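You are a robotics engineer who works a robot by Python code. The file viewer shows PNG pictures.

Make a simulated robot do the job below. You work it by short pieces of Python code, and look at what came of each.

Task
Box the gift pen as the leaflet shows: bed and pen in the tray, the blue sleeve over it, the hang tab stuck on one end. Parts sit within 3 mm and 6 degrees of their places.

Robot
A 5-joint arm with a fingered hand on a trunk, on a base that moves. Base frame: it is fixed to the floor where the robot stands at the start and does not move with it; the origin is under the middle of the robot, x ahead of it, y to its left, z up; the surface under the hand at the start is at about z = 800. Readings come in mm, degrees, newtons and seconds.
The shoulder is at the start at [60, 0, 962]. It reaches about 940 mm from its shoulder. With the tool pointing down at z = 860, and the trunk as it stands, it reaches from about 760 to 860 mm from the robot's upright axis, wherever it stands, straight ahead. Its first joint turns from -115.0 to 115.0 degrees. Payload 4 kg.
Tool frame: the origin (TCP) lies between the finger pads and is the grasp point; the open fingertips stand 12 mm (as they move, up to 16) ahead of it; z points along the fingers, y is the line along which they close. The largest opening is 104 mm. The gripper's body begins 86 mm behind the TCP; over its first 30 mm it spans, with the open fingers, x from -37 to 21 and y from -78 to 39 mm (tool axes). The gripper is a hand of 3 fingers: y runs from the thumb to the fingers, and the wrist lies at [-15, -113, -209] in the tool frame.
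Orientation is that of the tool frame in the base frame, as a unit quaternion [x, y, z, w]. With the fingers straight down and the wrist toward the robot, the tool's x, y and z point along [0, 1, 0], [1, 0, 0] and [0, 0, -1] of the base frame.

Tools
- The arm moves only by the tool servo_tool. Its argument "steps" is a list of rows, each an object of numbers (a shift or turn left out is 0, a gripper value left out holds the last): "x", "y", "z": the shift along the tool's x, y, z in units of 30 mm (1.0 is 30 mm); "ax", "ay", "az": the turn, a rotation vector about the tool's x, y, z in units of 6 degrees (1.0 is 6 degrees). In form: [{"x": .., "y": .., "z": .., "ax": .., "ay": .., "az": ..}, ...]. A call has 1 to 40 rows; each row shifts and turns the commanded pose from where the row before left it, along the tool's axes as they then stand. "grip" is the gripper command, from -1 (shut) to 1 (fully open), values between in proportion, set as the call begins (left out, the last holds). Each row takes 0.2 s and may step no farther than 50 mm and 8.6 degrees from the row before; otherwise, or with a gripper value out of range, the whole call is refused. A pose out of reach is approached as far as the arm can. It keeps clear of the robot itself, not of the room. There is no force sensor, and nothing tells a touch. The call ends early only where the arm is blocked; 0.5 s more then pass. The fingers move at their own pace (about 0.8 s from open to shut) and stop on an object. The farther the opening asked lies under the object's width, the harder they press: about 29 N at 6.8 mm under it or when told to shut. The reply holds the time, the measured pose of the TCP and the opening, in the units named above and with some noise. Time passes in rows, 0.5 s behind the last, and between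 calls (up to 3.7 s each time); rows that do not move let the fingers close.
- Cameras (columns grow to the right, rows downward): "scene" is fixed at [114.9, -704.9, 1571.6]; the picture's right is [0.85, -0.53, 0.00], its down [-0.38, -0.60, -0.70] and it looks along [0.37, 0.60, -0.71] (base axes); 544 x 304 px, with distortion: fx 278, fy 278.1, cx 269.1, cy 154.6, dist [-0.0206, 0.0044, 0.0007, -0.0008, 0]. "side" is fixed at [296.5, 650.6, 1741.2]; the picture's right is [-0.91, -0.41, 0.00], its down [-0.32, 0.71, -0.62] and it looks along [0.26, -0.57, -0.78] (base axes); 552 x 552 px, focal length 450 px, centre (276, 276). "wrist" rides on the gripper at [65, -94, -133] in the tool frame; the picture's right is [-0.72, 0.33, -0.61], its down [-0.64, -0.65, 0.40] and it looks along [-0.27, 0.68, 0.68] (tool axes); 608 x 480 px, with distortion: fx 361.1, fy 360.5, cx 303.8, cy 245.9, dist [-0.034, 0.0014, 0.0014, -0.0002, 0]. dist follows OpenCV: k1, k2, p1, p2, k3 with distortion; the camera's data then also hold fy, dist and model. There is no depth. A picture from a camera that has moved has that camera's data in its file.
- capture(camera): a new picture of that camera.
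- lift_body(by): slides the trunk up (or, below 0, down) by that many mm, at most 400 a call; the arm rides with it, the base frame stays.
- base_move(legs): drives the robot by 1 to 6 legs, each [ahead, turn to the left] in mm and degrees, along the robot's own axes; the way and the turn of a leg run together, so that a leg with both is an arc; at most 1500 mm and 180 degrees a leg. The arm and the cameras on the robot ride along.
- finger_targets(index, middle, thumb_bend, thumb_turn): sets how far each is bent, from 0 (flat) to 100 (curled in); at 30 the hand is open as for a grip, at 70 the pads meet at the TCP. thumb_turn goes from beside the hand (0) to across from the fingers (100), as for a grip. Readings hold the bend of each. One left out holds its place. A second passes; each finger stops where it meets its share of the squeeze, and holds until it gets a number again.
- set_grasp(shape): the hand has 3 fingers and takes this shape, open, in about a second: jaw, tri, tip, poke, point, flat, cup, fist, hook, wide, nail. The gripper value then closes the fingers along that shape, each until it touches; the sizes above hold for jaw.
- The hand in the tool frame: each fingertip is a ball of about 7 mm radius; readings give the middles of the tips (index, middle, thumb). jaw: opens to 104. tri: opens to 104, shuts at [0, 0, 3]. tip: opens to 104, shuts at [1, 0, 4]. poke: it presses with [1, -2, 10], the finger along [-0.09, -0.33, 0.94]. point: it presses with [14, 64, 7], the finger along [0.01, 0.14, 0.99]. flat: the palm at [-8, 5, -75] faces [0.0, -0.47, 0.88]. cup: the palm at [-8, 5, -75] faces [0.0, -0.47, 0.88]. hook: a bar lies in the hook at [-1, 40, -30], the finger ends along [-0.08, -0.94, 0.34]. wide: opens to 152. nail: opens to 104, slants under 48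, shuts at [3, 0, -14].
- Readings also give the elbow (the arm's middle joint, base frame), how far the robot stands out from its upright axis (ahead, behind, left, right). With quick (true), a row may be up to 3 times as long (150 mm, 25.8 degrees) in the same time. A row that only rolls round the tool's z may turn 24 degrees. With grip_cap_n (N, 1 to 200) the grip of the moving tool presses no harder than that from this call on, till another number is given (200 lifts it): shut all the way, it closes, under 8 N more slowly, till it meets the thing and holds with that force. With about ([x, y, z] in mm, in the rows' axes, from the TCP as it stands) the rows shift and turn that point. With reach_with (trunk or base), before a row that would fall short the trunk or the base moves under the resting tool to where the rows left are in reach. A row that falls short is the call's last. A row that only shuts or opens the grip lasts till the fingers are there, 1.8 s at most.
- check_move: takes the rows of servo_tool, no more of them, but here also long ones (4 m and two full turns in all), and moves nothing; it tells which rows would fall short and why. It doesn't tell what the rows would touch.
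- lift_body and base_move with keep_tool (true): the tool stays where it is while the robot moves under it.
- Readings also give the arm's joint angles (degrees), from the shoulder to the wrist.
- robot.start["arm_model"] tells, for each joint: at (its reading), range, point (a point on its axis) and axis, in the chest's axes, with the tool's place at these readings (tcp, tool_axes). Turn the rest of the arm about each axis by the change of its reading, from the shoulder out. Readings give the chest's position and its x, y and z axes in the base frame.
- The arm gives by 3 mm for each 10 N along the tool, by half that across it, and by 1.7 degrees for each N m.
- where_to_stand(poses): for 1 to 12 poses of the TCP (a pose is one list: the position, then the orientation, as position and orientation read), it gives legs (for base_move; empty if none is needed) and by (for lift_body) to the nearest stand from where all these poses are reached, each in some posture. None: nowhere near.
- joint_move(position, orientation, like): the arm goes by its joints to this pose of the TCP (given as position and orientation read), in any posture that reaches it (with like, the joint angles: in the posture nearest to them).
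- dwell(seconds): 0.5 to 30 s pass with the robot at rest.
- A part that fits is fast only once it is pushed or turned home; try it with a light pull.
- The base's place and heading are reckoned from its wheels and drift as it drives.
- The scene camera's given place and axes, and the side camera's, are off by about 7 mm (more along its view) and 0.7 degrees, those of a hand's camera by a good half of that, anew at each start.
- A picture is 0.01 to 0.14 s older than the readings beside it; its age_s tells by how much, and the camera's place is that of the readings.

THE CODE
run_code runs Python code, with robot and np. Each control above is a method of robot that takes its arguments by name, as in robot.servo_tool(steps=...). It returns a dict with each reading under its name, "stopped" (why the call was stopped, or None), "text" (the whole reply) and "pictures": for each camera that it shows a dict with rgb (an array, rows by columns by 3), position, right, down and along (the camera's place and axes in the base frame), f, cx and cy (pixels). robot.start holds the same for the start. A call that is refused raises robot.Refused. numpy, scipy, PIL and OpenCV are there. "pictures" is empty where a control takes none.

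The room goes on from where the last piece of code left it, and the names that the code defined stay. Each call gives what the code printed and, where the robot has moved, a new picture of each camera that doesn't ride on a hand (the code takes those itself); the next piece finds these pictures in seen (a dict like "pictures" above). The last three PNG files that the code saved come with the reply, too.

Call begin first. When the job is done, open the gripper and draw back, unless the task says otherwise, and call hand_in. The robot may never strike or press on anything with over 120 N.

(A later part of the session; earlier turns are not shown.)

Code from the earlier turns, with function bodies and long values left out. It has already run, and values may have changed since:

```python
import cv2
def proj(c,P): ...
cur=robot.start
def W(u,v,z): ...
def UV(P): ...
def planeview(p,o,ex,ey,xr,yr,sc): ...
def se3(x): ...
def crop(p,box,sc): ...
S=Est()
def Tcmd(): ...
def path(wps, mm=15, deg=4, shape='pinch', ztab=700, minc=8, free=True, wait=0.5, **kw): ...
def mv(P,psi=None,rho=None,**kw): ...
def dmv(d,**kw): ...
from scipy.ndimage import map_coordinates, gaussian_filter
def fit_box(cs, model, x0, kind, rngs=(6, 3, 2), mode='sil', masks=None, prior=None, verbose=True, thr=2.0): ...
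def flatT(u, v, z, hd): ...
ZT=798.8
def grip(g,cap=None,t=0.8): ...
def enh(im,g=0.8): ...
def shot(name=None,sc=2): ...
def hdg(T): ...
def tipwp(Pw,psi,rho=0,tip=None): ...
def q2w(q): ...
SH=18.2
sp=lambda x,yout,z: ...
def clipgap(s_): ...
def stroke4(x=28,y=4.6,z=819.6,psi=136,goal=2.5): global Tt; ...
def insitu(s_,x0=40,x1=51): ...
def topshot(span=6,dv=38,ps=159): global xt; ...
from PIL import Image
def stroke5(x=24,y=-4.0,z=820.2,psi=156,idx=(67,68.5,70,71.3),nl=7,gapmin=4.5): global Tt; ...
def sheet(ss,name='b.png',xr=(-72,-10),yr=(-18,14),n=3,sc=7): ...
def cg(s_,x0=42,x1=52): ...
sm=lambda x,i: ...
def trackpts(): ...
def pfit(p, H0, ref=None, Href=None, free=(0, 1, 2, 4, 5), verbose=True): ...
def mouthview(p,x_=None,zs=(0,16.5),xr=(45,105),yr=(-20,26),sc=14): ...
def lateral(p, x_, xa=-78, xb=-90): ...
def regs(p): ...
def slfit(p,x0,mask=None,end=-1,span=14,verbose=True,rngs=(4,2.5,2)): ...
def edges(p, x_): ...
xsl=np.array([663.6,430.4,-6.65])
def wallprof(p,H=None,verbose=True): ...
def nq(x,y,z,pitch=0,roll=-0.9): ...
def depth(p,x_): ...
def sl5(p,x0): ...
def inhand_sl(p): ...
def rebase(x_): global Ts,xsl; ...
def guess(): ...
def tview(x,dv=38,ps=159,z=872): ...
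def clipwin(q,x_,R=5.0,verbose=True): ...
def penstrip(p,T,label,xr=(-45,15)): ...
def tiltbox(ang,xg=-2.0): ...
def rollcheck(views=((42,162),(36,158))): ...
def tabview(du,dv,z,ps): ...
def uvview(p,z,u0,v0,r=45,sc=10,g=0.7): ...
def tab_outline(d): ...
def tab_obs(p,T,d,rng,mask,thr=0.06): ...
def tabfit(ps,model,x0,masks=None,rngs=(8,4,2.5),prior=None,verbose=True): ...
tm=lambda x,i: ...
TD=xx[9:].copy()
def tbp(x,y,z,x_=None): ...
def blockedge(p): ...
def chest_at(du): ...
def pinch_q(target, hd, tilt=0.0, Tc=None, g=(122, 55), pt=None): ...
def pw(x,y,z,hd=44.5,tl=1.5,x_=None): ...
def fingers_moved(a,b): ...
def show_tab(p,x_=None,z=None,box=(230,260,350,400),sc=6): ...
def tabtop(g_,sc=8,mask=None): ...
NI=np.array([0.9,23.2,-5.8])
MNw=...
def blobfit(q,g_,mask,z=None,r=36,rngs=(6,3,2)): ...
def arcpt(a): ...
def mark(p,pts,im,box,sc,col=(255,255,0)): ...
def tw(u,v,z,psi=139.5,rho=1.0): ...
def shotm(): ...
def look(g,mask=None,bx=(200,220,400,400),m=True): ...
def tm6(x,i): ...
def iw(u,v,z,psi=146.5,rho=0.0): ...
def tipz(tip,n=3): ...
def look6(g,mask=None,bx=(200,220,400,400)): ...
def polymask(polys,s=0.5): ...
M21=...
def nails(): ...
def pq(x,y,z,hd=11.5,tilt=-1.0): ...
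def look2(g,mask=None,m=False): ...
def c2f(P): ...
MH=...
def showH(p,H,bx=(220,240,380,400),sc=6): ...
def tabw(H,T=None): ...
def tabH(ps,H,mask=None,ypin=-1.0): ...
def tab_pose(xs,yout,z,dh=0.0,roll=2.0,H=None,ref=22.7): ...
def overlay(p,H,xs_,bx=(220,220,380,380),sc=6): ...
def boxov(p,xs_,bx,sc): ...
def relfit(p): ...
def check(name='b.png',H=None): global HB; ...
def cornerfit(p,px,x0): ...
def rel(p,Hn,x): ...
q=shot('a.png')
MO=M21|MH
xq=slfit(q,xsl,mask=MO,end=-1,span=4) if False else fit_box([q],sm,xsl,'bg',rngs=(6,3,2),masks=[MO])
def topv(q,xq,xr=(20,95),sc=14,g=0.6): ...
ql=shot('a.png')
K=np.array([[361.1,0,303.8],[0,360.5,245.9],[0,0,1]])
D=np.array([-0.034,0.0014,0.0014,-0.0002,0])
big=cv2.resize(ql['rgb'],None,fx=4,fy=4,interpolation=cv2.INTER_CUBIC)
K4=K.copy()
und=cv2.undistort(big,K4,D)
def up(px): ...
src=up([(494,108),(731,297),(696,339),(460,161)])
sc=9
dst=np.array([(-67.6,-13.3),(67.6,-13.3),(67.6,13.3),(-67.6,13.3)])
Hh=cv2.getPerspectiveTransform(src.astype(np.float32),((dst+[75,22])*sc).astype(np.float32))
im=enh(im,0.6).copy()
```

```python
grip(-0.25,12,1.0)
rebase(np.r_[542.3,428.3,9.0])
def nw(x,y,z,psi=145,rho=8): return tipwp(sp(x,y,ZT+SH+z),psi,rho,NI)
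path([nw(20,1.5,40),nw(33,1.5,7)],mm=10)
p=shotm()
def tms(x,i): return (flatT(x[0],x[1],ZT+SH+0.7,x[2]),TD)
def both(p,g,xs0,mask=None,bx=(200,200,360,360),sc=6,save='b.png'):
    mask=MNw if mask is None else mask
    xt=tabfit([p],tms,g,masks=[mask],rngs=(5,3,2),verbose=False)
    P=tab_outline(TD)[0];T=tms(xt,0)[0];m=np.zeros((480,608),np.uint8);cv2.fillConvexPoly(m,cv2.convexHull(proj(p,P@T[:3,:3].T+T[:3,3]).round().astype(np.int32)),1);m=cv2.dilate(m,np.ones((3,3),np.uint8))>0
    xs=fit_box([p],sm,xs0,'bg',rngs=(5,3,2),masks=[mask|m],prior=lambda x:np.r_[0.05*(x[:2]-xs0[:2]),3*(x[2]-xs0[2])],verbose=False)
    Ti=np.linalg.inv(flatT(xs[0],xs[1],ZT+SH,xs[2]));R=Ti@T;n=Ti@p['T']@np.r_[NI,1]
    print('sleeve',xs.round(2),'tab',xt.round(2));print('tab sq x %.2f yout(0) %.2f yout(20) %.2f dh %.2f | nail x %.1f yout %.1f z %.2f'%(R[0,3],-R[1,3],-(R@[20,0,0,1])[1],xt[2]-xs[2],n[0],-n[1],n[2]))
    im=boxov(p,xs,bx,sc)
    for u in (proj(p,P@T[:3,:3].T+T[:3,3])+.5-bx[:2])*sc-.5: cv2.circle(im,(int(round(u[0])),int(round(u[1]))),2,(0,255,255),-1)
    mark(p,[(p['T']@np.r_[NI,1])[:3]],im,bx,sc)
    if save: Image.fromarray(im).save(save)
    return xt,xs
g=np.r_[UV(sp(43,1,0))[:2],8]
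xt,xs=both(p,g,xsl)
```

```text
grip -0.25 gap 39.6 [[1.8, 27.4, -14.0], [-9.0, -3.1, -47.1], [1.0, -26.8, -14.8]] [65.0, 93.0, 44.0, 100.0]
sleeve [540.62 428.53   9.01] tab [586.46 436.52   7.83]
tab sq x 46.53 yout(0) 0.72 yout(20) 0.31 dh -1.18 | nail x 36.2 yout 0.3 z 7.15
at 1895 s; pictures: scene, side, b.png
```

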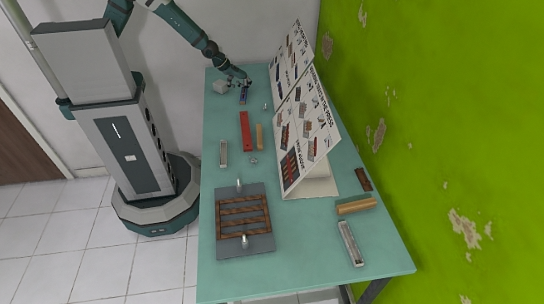

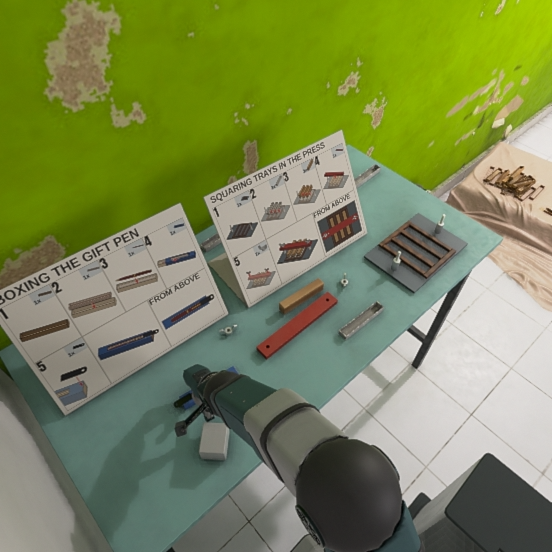

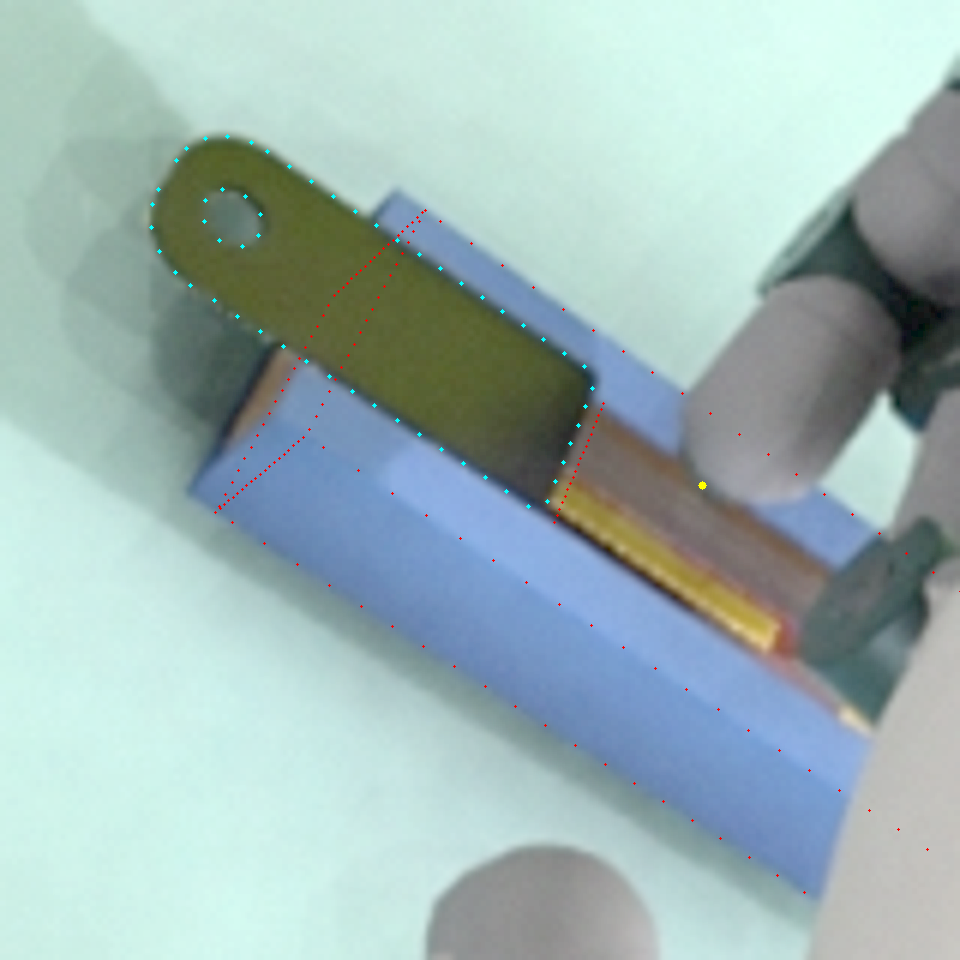

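```python
def mouth(p,xs,span=6):
    T=flatT(xs[0],xs[1],ZT+SH,xs[2]);sc=20;o=[]
    for yr in ((9.3,12.0),(-12.3,-10)):
        im=planeview(p,T[:3,3],T[:3,0],T[:3,1],(67.6-span,67.6+span),yr,sc).astype(float).mean(0);xx=67.6-span+np.arange(len(im))/sc
        g=-np.gradient(gaussian_filter(im[:,2]-(0.5*im[:,0] if yr[0]>0 else 0),4));k=np.argmax(g);w=np.clip(g-0.5*g[k],0,None)*(np.abs(xx-xx[k])<1.2);o.append(w@xx/w.sum()-67.6)
    return np.array(o)
def both(p,g,xs0,mask=None,bx=(200,200,360,360),sc=6,save='b.png',tip=None):
    mask=MNw if mask is None else mask;tip=NI if tip is None else tip
    xt=tabfit([p],tms,g,masks=[mask],rngs=(5,3,2),verbose=False)
    P=tab_outline(TD)[0];T=tms(xt,0)[0];m=np.zeros((480,608),np.uint8);cv2.fillConvexPoly(m,cv2.convexHull(proj(p,P@T[:3,:3].T+T[:3,3]).round().astype(np.int32)),1);m=cv2.dilate(m,np.ones((3,3),np.uint8))>0
    xs=np.array(xs0,float)
    for it in range(2):
        h=np.radians(xs[2]);ax=np.array([np.cos(h),np.sin(h)]);c0=xs.copy()
        xs=fit_box([p],sm,xs,'bg',rngs=(5,3,2),masks=[mask|m],prior=lambda x:np.r_[5*((x[:2]-c0[:2])@ax),1*(x[2]-xs0[2])],verbose=False)
        d=mouth(p,xs,6 if it==0 else 3);xs[:2]+=d[0]*ax
    Ti=np.linalg.inv(flatT(xs[0],xs[1],ZT+SH,xs[2]));R=Ti@T;n=Ti@p['T']@np.r_[tip,1]
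    print('sleeve',xs.round(2),'tab',xt.round(2),'mouth far-near %.2f'%(d[1]-d[0]));print('tab sq x %.2f yout(0) %.2f yout(20) %.2f dh %.2f | tip x %.1f yout %.1f z %.2f'%(R[0,3],-R[1,3],-(R@[20,0,0,1])[1],xt[2]-xs[2],n[0],-n[1],n[2]))
    im=boxov(p,xs,bx,sc)
    for u in (proj(p,P@T[:3,:3].T+T[:3,3])+.5-bx[:2])*sc-.5: cv2.circle(im,(int(round(u[0])),int(round(u[1]))),2,(0,255,255),-1)
    mark(p,[(p['T']@np.r_[tip,1])[:3]],im,bx,sc)
    if save: Image.fromarray(im).save(save)
    return xt,xs
_=both(q,g,xq,mask=MO,save=None)
xt,xs=both(p,g,xsl)
```

```text
sleeve [542.4  426.88   9.23] tab [584.85 434.7    8.26] mouth far-near 0.01
tab sq x 43.15 yout(0) 0.92 yout(20) 0.58 dh -0.97 | tip x 27.1 yout 64.0 z 54.10
sleeve [543.93 429.08   8.98] tab [586.46 436.52   7.83] mouth far-near -0.43
tab sq x 43.17 yout(0) 0.71 yout(20) 0.31 dh -1.16 | tip x 32.9 yout 0.3 z 7.15
at 1895 s; pictures: b.png
```

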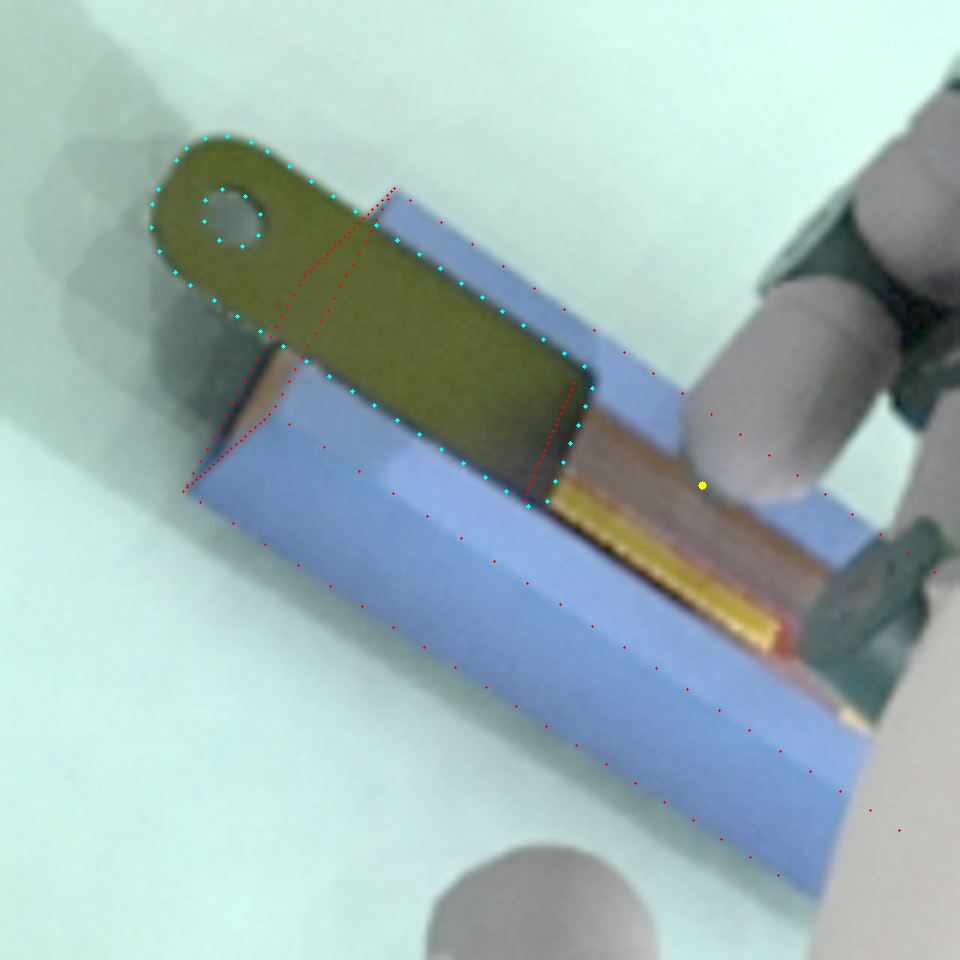

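```python
ds=lambda x,y,z:sp(x,y,z)-sp(0,0,0)
dmv(ds(2.8,0.8,-5.2),mm=1.5,free=False);p=shotm();xt,xs=both(p,xt,xs,save=None)
n=np.linalg.inv(flatT(xs[0],xs[1],ZT+SH,xs[2]))@p['T']@np.r_[NI,1]
dmv(ds(np.clip(36-n[0],-1,1),np.clip(1.1+n[1],-1,1),np.clip(-1.1-n[2],-3.6,0)),mm=0.8,free=False);p=shotm();xt,xs=both(p,xt,xs);print(cur['fingertips'])
```

```text
sleeve [544.39 429.73   9.29] tab [586.8  437.52   8.11] mouth far-near -0.36
tab sq x 43.11 yout(0) 0.84 yout(20) 0.43 dh -1.18 | tip x 36.2 yout 1.6 z 1.26
sleeve [543.38 429.23   9.18] tab [585.77 436.82   8.05] mouth far-near -0.40
tab sq x 43.07 yout(0) 0.73 yout(20) 0.34 dh -1.13 | tip x 35.1 yout 1.2 z -0.46
[[1.8, 27.4, -14.0], [-9.0, -3.1, -47.1], [1.0, -26.8, -14.8]]
at 1898 s; pictures: scene, side, b.png
```

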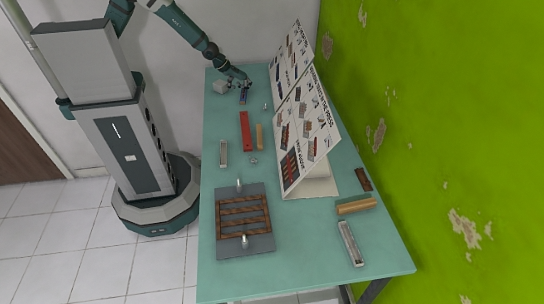

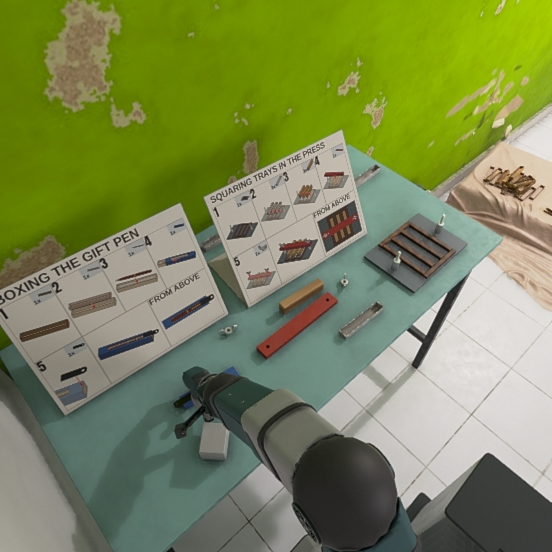

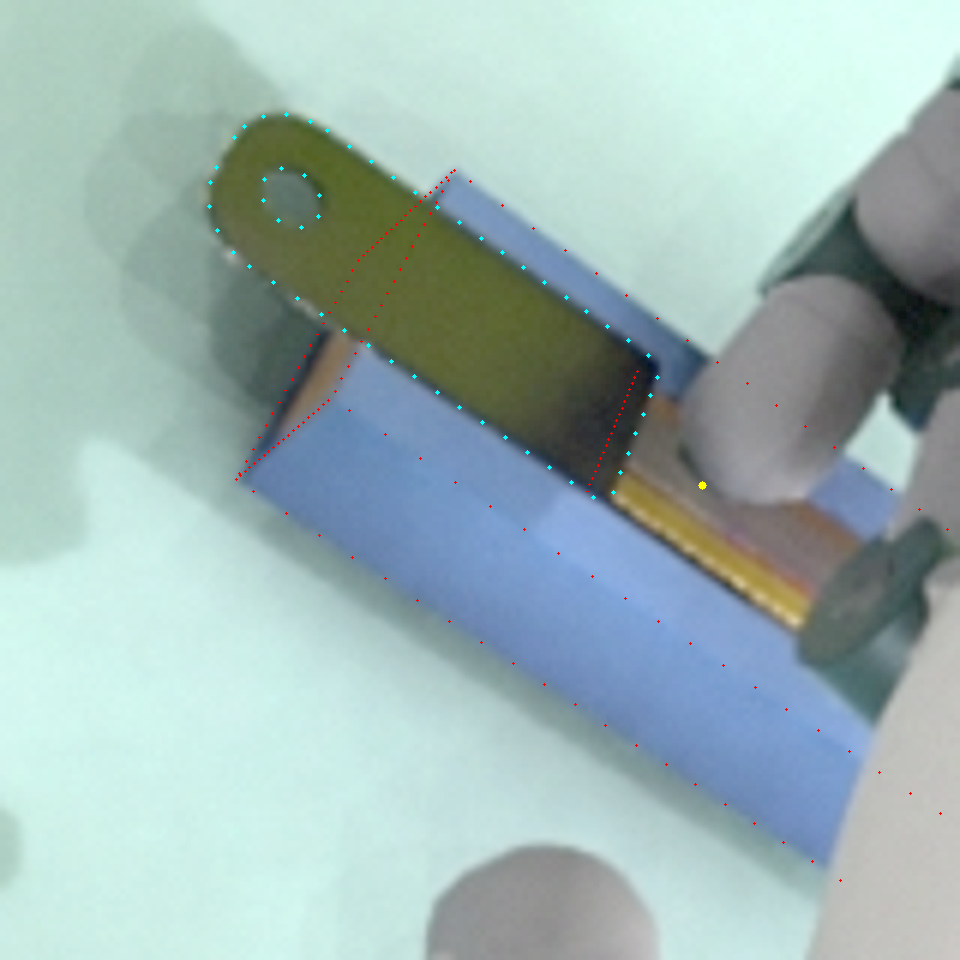

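```python
def relx(xt,xs): return (np.linalg.inv(flatT(xs[0],xs[1],0,xs[2]))@np.r_[W(xt[0],xt[1],0),1])[0]
print('cmd nail z',(Tcmd()@np.r_[NI,1])[2]-ZT-SH)
dmv(ds(2.2,0,-0.7),mm=0.6,free=False);p=shotm();xt,xs=both(p,xt,xs)
for k in range(4):
    if relx(xt,xs)>43.6: break
    dmv(ds(0.8,0,0),mm=0.3,free=False);p=shotm();xt,xs=both(p,xt,xs);print(cur['fingertips'][0])
```

```text
cmd nail z -0.5471728240705254
sleeve [544.63 429.51   8.92] tab [586.63 438.35   7.37] mouth far-near -0.48
tab sq x 42.86 yout(0) 2.22 yout(20) 1.68 dh -1.56 | tip x 36.1 yout 2.0 z -0.86
sleeve [544.86 430.55   8.36] tab [586.84 439.25   6.62] mouth far-near -0.41
tab sq x 42.81 yout(0) 2.50 yout(20) 1.89 dh -1.74 | tip x 36.6 yout 1.1 z -0.77
[0.9, 26.9, -14.2]
sleeve [545.06 431.38   8.3 ] tab [586.89 439.95   7.  ] mouth far-near -0.51
tab sq x 42.63 yout(0) 2.44 yout(20) 1.99 dh -1.30 | tip x 38.3 yout -0.0 z 0.40
[-0.2, 27.1, -12.9]
sleeve [544.88 431.69   8.54] tab [587.57 440.48   7.5 ] mouth far-near -0.44
tab sq x 43.52 yout(0) 2.36 yout(20) 2.00 dh -1.03 | tip x 39.1 yout 0.4 z -0.94
[1.4, 26.4, -13.5]
sleeve [544.93 431.87   8.57] tab [587.7  440.66   7.55] mouth far-near -0.52
tab sq x 43.60 yout(0) 2.32 yout(20) 1.96 dh -1.02 | tip x 39.1 yout 0.4 z -1.16
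[0.9, 26.7, -14.2]
at 1906 s; pictures: scene, side, b.png
```

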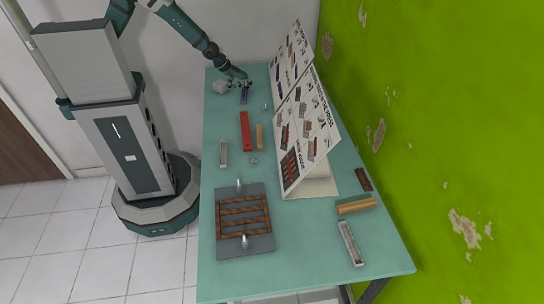

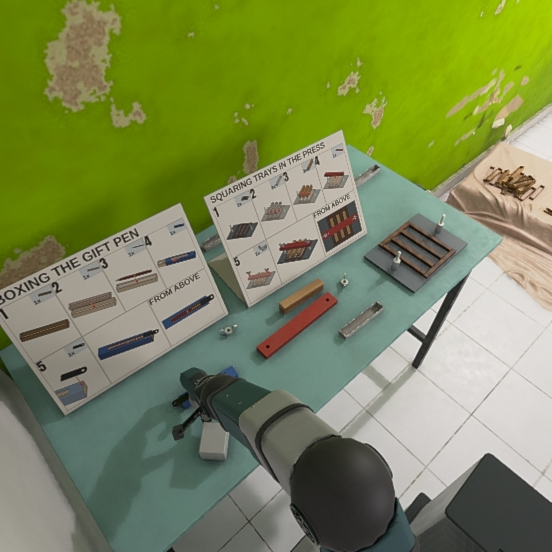

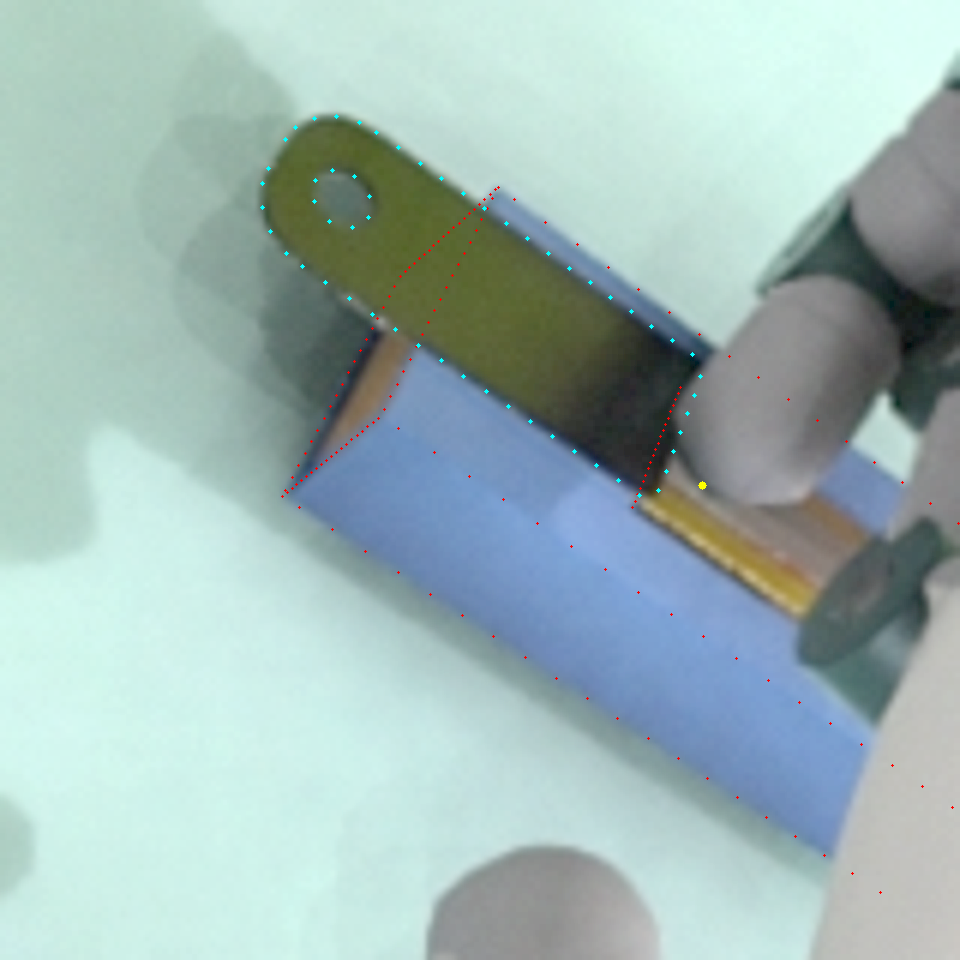

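```python
dmv(ds(-0.6,0,4),mm=0.8,wait=0);dmv([0,0,14],mm=3)
p=shotm();xt,xs=both(p,xt,xs)
```

```text
sleeve [544.53 432.71   8.98] tab [587.29 441.93   8.23] mouth far-near -0.36
tab sq x 43.68 yout(0) 2.42 yout(20) 2.16 dh -0.75 | tip x 38.6 yout -1.2 z 17.45
at 1909 s; pictures: scene, side, b.png
```

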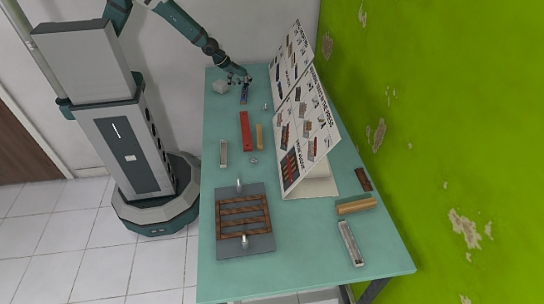

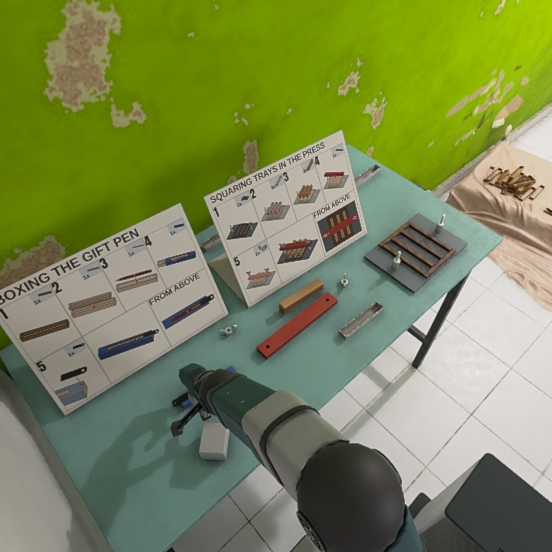

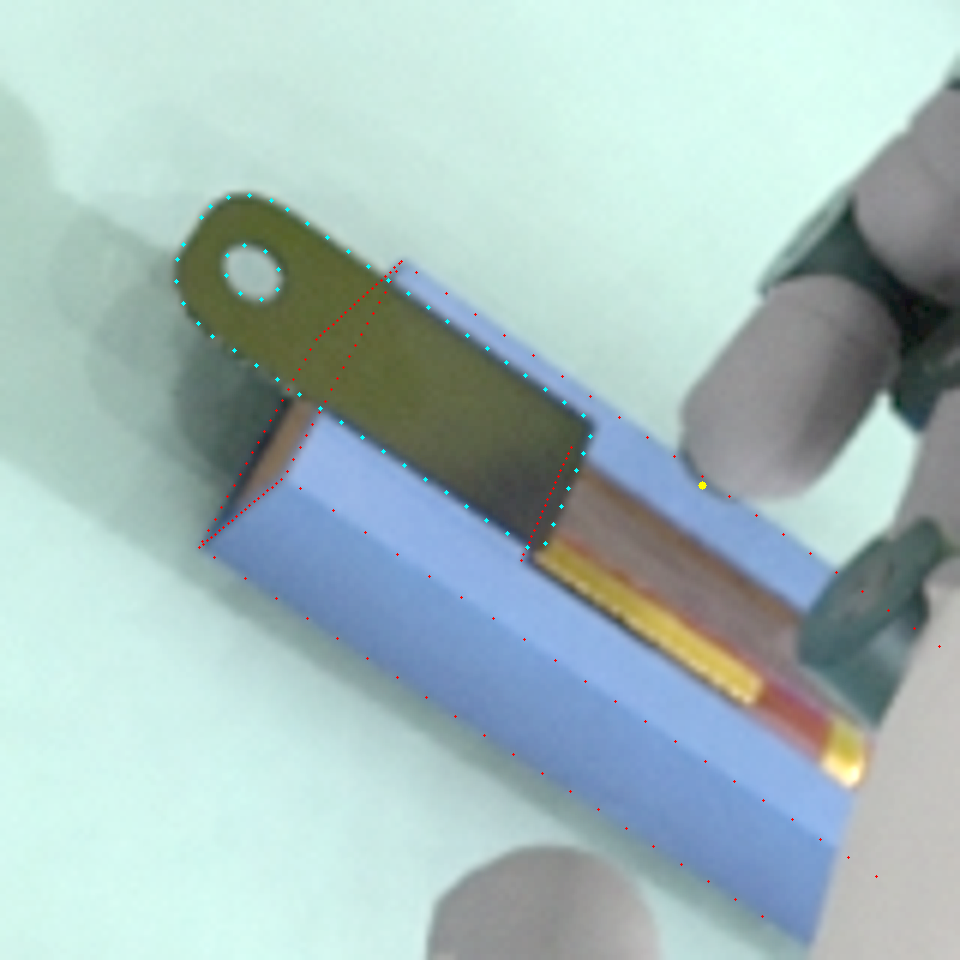

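```python
grip(-0.6,12,1.0);rebase(xs)
PP=np.array([3.04,-0.99,-7.21]);ZS=ZT+SH+0.7
off=UV(p['T'][:3,3])-UV(S.P);print('meas-cmd',off)
xt_c=xt-np.r_[off[:2],0]
def pq2(x,y,z,hd,tilt=0.0):
    q,T,lean,c=pinch_q(tbp(x,y,ZS+z,xt_c),hd,tilt,g=(143,9),pt=PP);return q2w(q)
path([pq2(29.5,0,14,xt[2]),pq2(29.5,0,4.5,xt[2])],mm=4)
MO2=polymask([[(608,575),(618,545),(650,490),(730,400),(800,365),(850,335),(1216,380),(1216,960),(1100,960),(930,730),(720,875),(640,845),(560,840),(514,780),(530,730),(556,705),(552,675),(570,646),(600,640),(628,655),(636,690),(633,722),(655,722),(668,680),(684,642),(662,610),(680,570),(655,592),(625,594)]])
def tabonly(g,mask=None,bx=(230,230,370,380),sc=6):
    p=shotm();xt=tabfit([p],tms,g,masks=[MO2 if mask is None else mask],rngs=(5,3,2));Ti=np.linalg.inv(tms(xt,0)[0]);v=Ti@p['T']@np.r_[PP,1]
    print('pinch pt in tab x %.2f yout %.2f z %.2f'%(v[0],-v[1],v[2]),'tool hd-tab %.2f'%(hdg(p['T'])-xt[2]),cur['fingertips'])
    im=show_tab(p,xt,z=ZS,box=bx,sc=sc);mark(p,[(p['T']@np.r_[a,1])[:3] for a in nails()],im,bx,sc);Image.fromarray(im).save('b.png');return xt,p,np.array([v[0],-v[1],v[2]])
xt,p,v=tabonly(xt)
```

```text
grip -0.6 gap 21.1 [[2.9, 18.0, -13.2], [-8.3, -3.3, -46.8], [2.7, -17.9, -15.3]] [72.0, 93.0, 50.0, 100.0]
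meas-cmd [0.42 1.04 0.64]
tab [586.89 442.06   7.68] n 36 med 0.12
pinch pt in tab x 29.75 yout -0.23 z 4.94 tool hd-tab 0.56 [[2.9, 18.0, -13.2], [-8.3, -3.3, -46.8], [2.7, -17.9, -15.3]]
at 1915 s; pictures: scene, side, b.png
```

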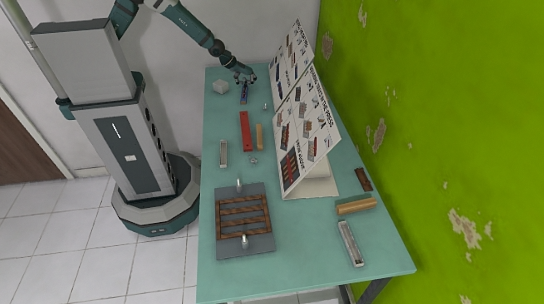

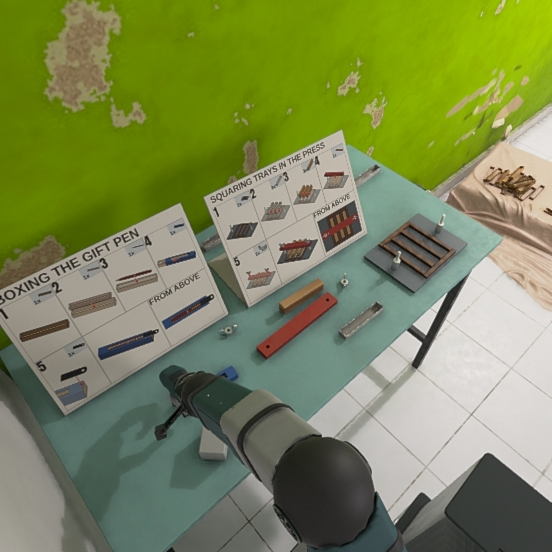

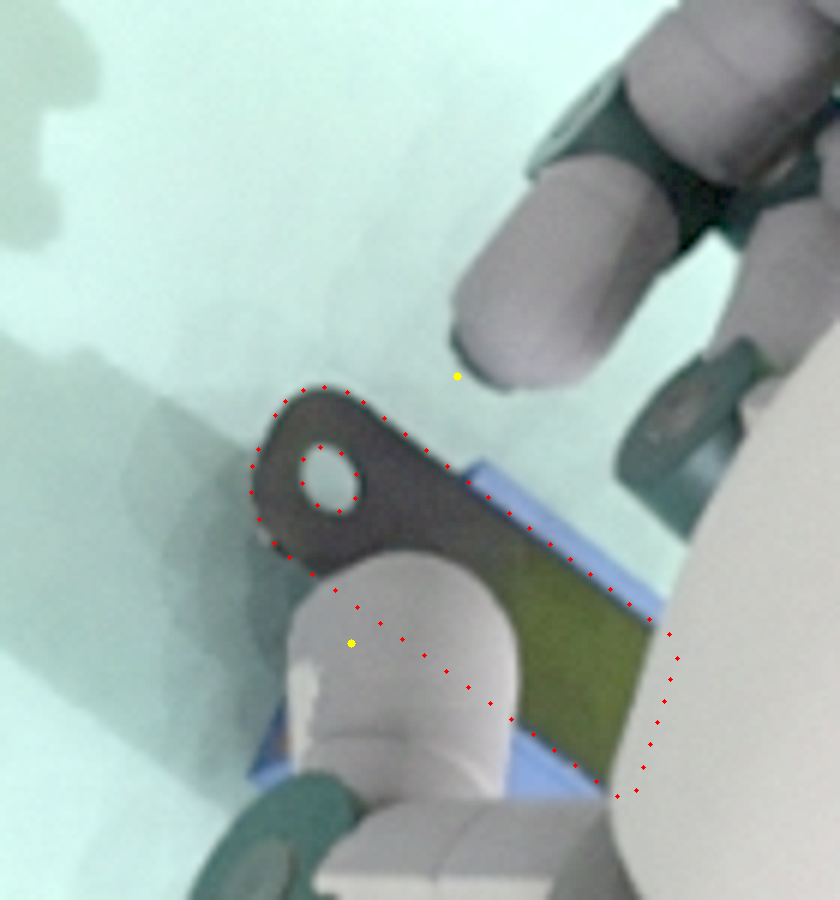

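```python
dmv(ds(0.3,-0.2,-4.4),mm=0.8,free=False)
xt,p,v=tabonly(xt);print(tipz(PP,3)[2]-ZS,(Tcmd()@np.r_[PP,1])[2]-ZS)
```

```text
tab [587.53 441.95   7.61] n 35 med 0.14
pinch pt in tab x 30.66 yout 0.09 z 0.77 tool hd-tab 0.61 [[2.9, 18.0, -13.2], [-8.3, -3.3, -46.8], [2.7, -17.9, -15.3]]
0.7667225405792806 0.1356659358422121
at 1919 s; pictures: scene, side, b.png
```

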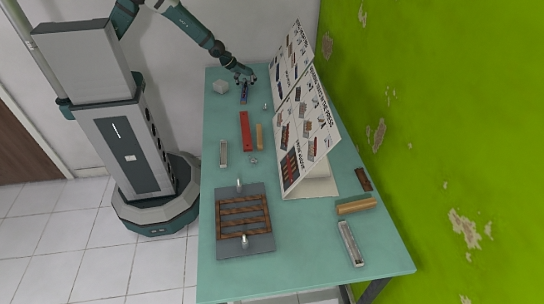

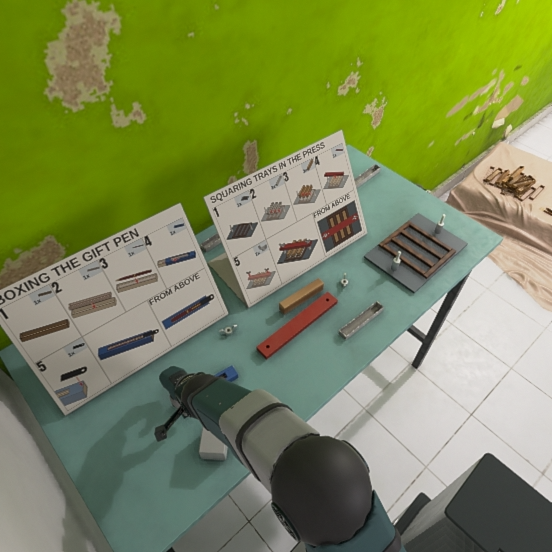

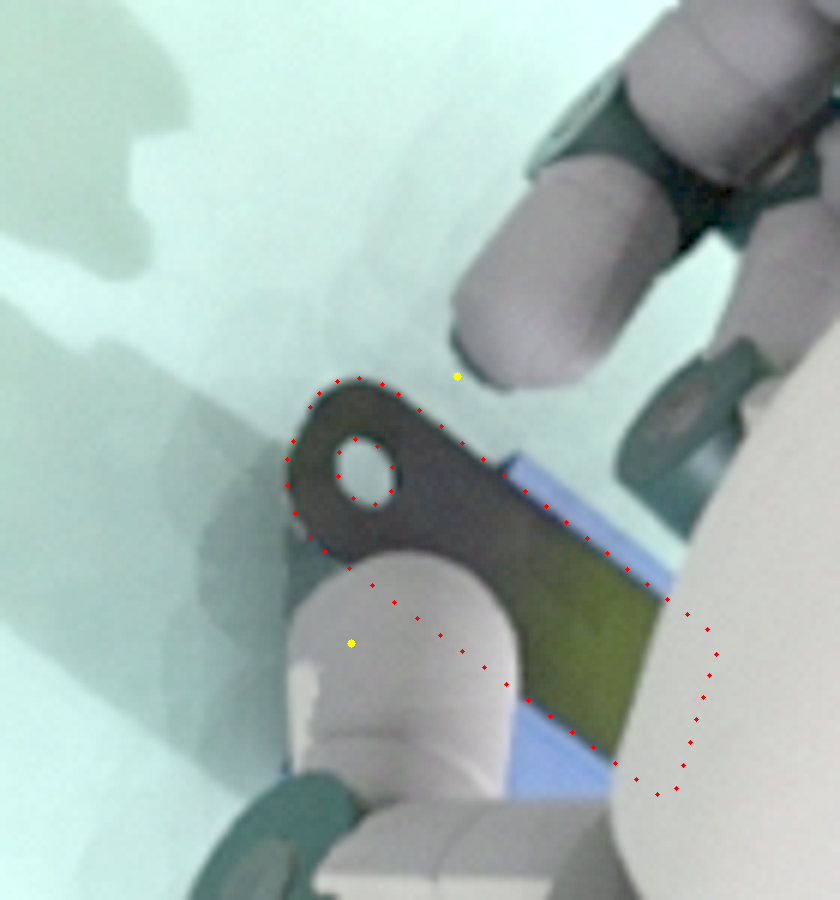

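```python
dmv(ds(-0.7,-0.2,-0.7),mm=0.4,free=False)
xt,p,v=tabonly(xt);zz=tipz(PP,2)[2]-ZS;print(zz)
p7=p
if 28.3<v[0]<31.2 and abs(v[1])<1.2 and -0.8<zz<0.7:
    grip(-1,4,1.5);p8=shotm()
    Image.fromarray(np.hstack([enh(crop(q,(255,250,355,370),7),0.5) for q in (p7,p8)])).save('a.png')
```

```text
tab [587.34 441.75   7.71] n 33 med 0.13
pinch pt in tab x 31.18 yout -0.77 z 0.38 tool hd-tab 0.56 [[2.9, 18.0, -13.2], [-8.3, -3.3, -46.8], [2.7, -17.9, -15.3]]
0.36016454747232274
grip -1 gap 9.2 [[4.3, 11.2, -13.2], [-9.4, -4.4, -53.6], [3.5, -14.2, -15.1]] [74.0, 98.0, 50.0, 100.0]
at 1924 s; pictures: scene, side, b.png, a.png
```

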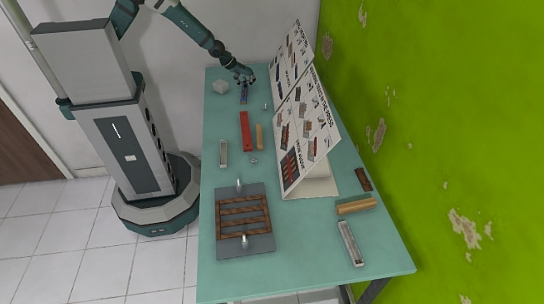

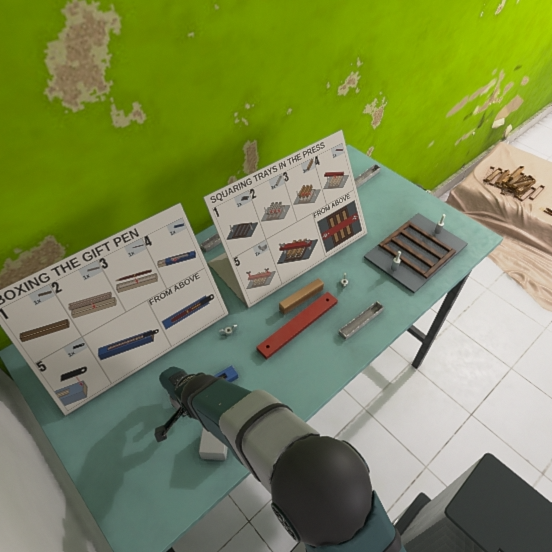

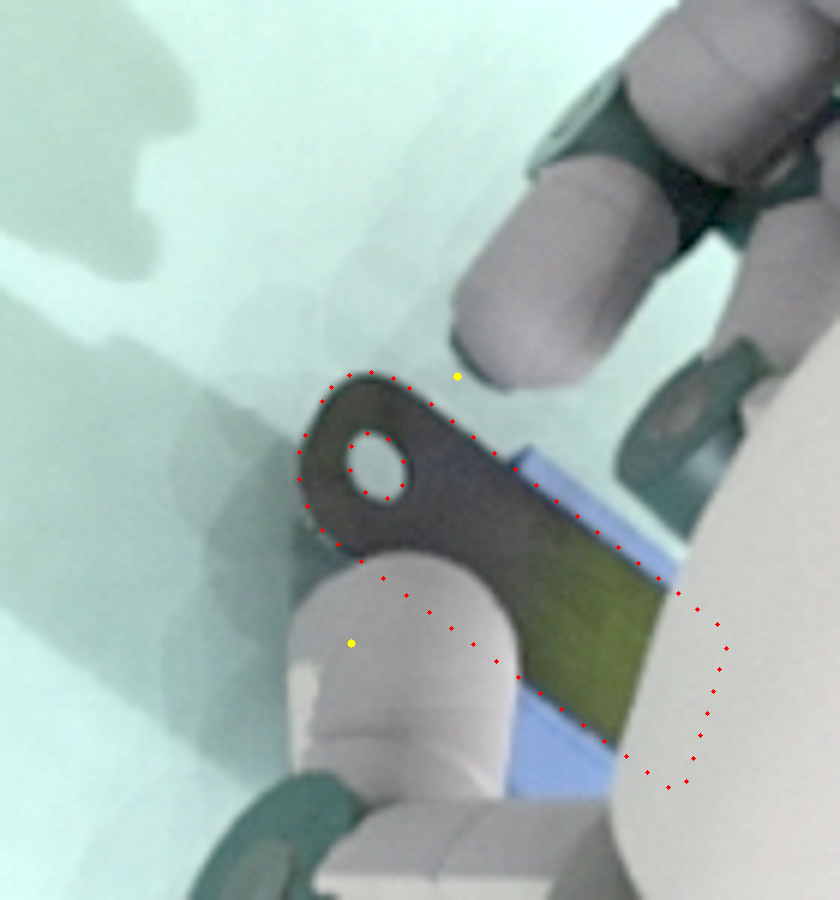

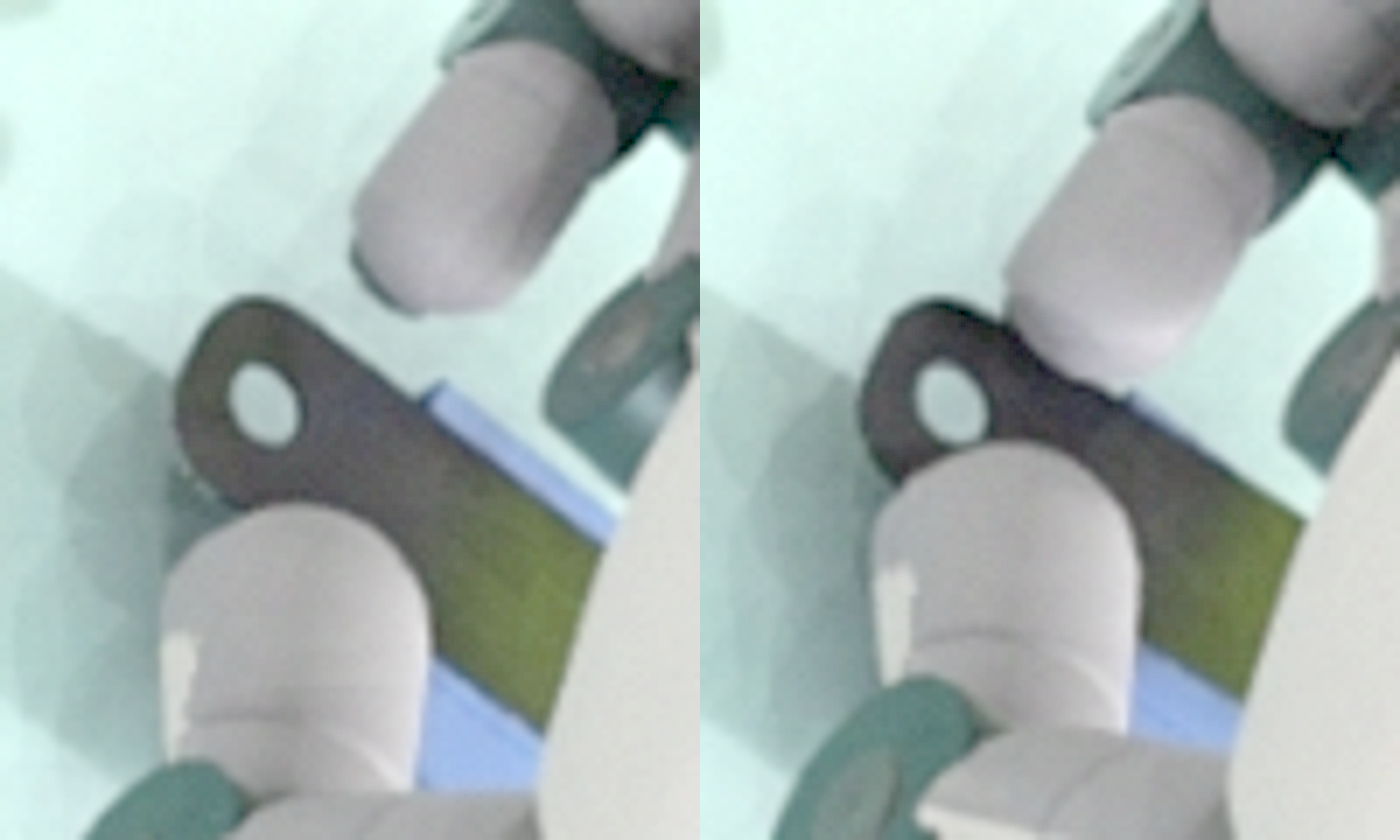

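```python
H0=np.linalg.inv(p7['T'])@tms(xt,0)[0]
p9=shotm();print(cur['finger_gap'],cur['fingertips'])
def tabH2(ps,H,mask,xp=31,ypin=-1.3):
    md=lambda x,i:(ps[i]['T']@H@se3(np.r_[xp,0,0,0,0,0])@se3(x)@se3(np.r_[-xp,0,0,0,0,0]),TD)
    x=tabfit(ps,md,np.zeros(6),masks=[mask]*len(ps),rngs=(7,4,2.5,2),prior=lambda x:np.r_[0.01*x,3*((H@se3(np.r_[xp,0,0,0,0,0])@se3(x)@[0,0,0,1])[1]-ypin)])
    return H@se3(np.r_[xp,0,0,0,0,0])@se3(x)@se3(np.r_[-xp,0,0,0,0,0])
for a,b in ((0,0),(8,0),(0,8)):
    H1=H0@se3(np.r_[31,0,0,0,a,b])@se3(np.r_[-31,0,0,0,0,0]);Hn=tabH2([p8,p9],H1,MH);tabw(Hn,p9['T']);print((Hn@[31,0,0,1])[:3])
Image.fromarray(showH(p9,Hn)).save('b.png')
```

```text
9.2 [[4.3, 11.2, -13.2], [-9.4, -4.4, -53.6], [3.5, -14.2, -15.1]]
tab [ 1.08  1.06  1.09 -0.47  3.76  2.74] n 59 med 0.13
tab w [588.45 442.32 820.78] hd 4.99 pitch(hole up) -3.77 roll(far up) 0.38
[ 3.98 -1.29 -7.86]
tab [ 0.92  1.06  1.24 -0.65 -4.19  2.76] n 59 med 0.13
tab w [588.45 442.35 820.81] hd 4.92 pitch(hole up) -3.82 roll(far up) 0.36
[ 3.99 -1.29 -7.86]
tab [ 1.22  0.9   1.11 -0.19  3.74 -5.04] n 59 med 0.15
tab w [588.45 442.43 820.77] hd 4.77 pitch(hole up) -3.72 roll(far up) 0.36
[ 3.99 -1.29 -7.88]
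at 1924 s; pictures: b.png
```

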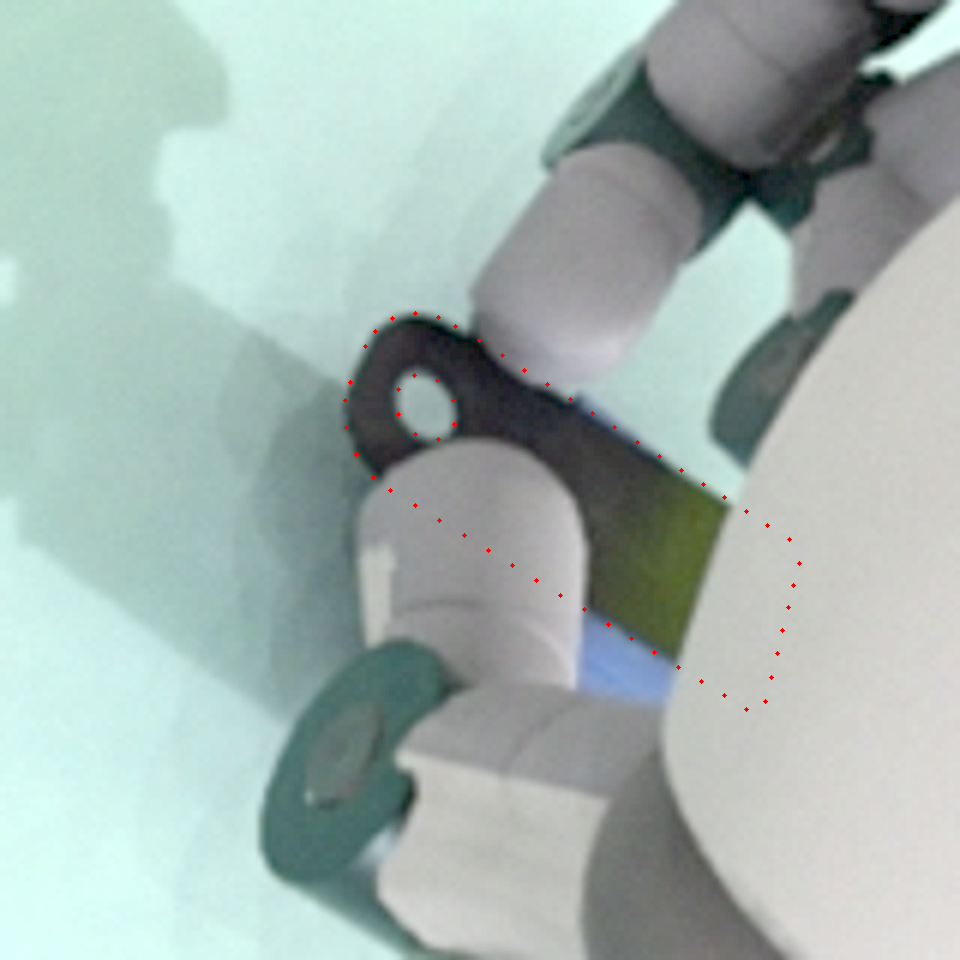

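```python
dmv([0,0,3],mm=0.6,wait=0);dmv([0,0,13],mm=2.5)
p10=shotm();print(cur['finger_gap'],cur['fingertips'])
Hn=tabH2([p10],Hn,MH);tabw(Hn,p10['T'])
Image.fromarray(enh(crop(p10,(60,180,400,400),4),0.7)).save('a.png')
Image.fromarray(showH(p10,Hn)).save('b.png')
```

```text
9.2 [[4.3, 11.2, -13.2], [-9.4, -4.4, -53.6], [3.5, -14.2, -15.1]]
tab [ 0.02 -0.   -0.03  1.02 -0.29 -0.01] n 33 med 0.04
tab w [588.22 443.79 836.75] hd 4.78 pitch(hole up) -3.42 roll(far up) -0.65
at 1927 s; pictures: scene, side, a.png, b.png
```

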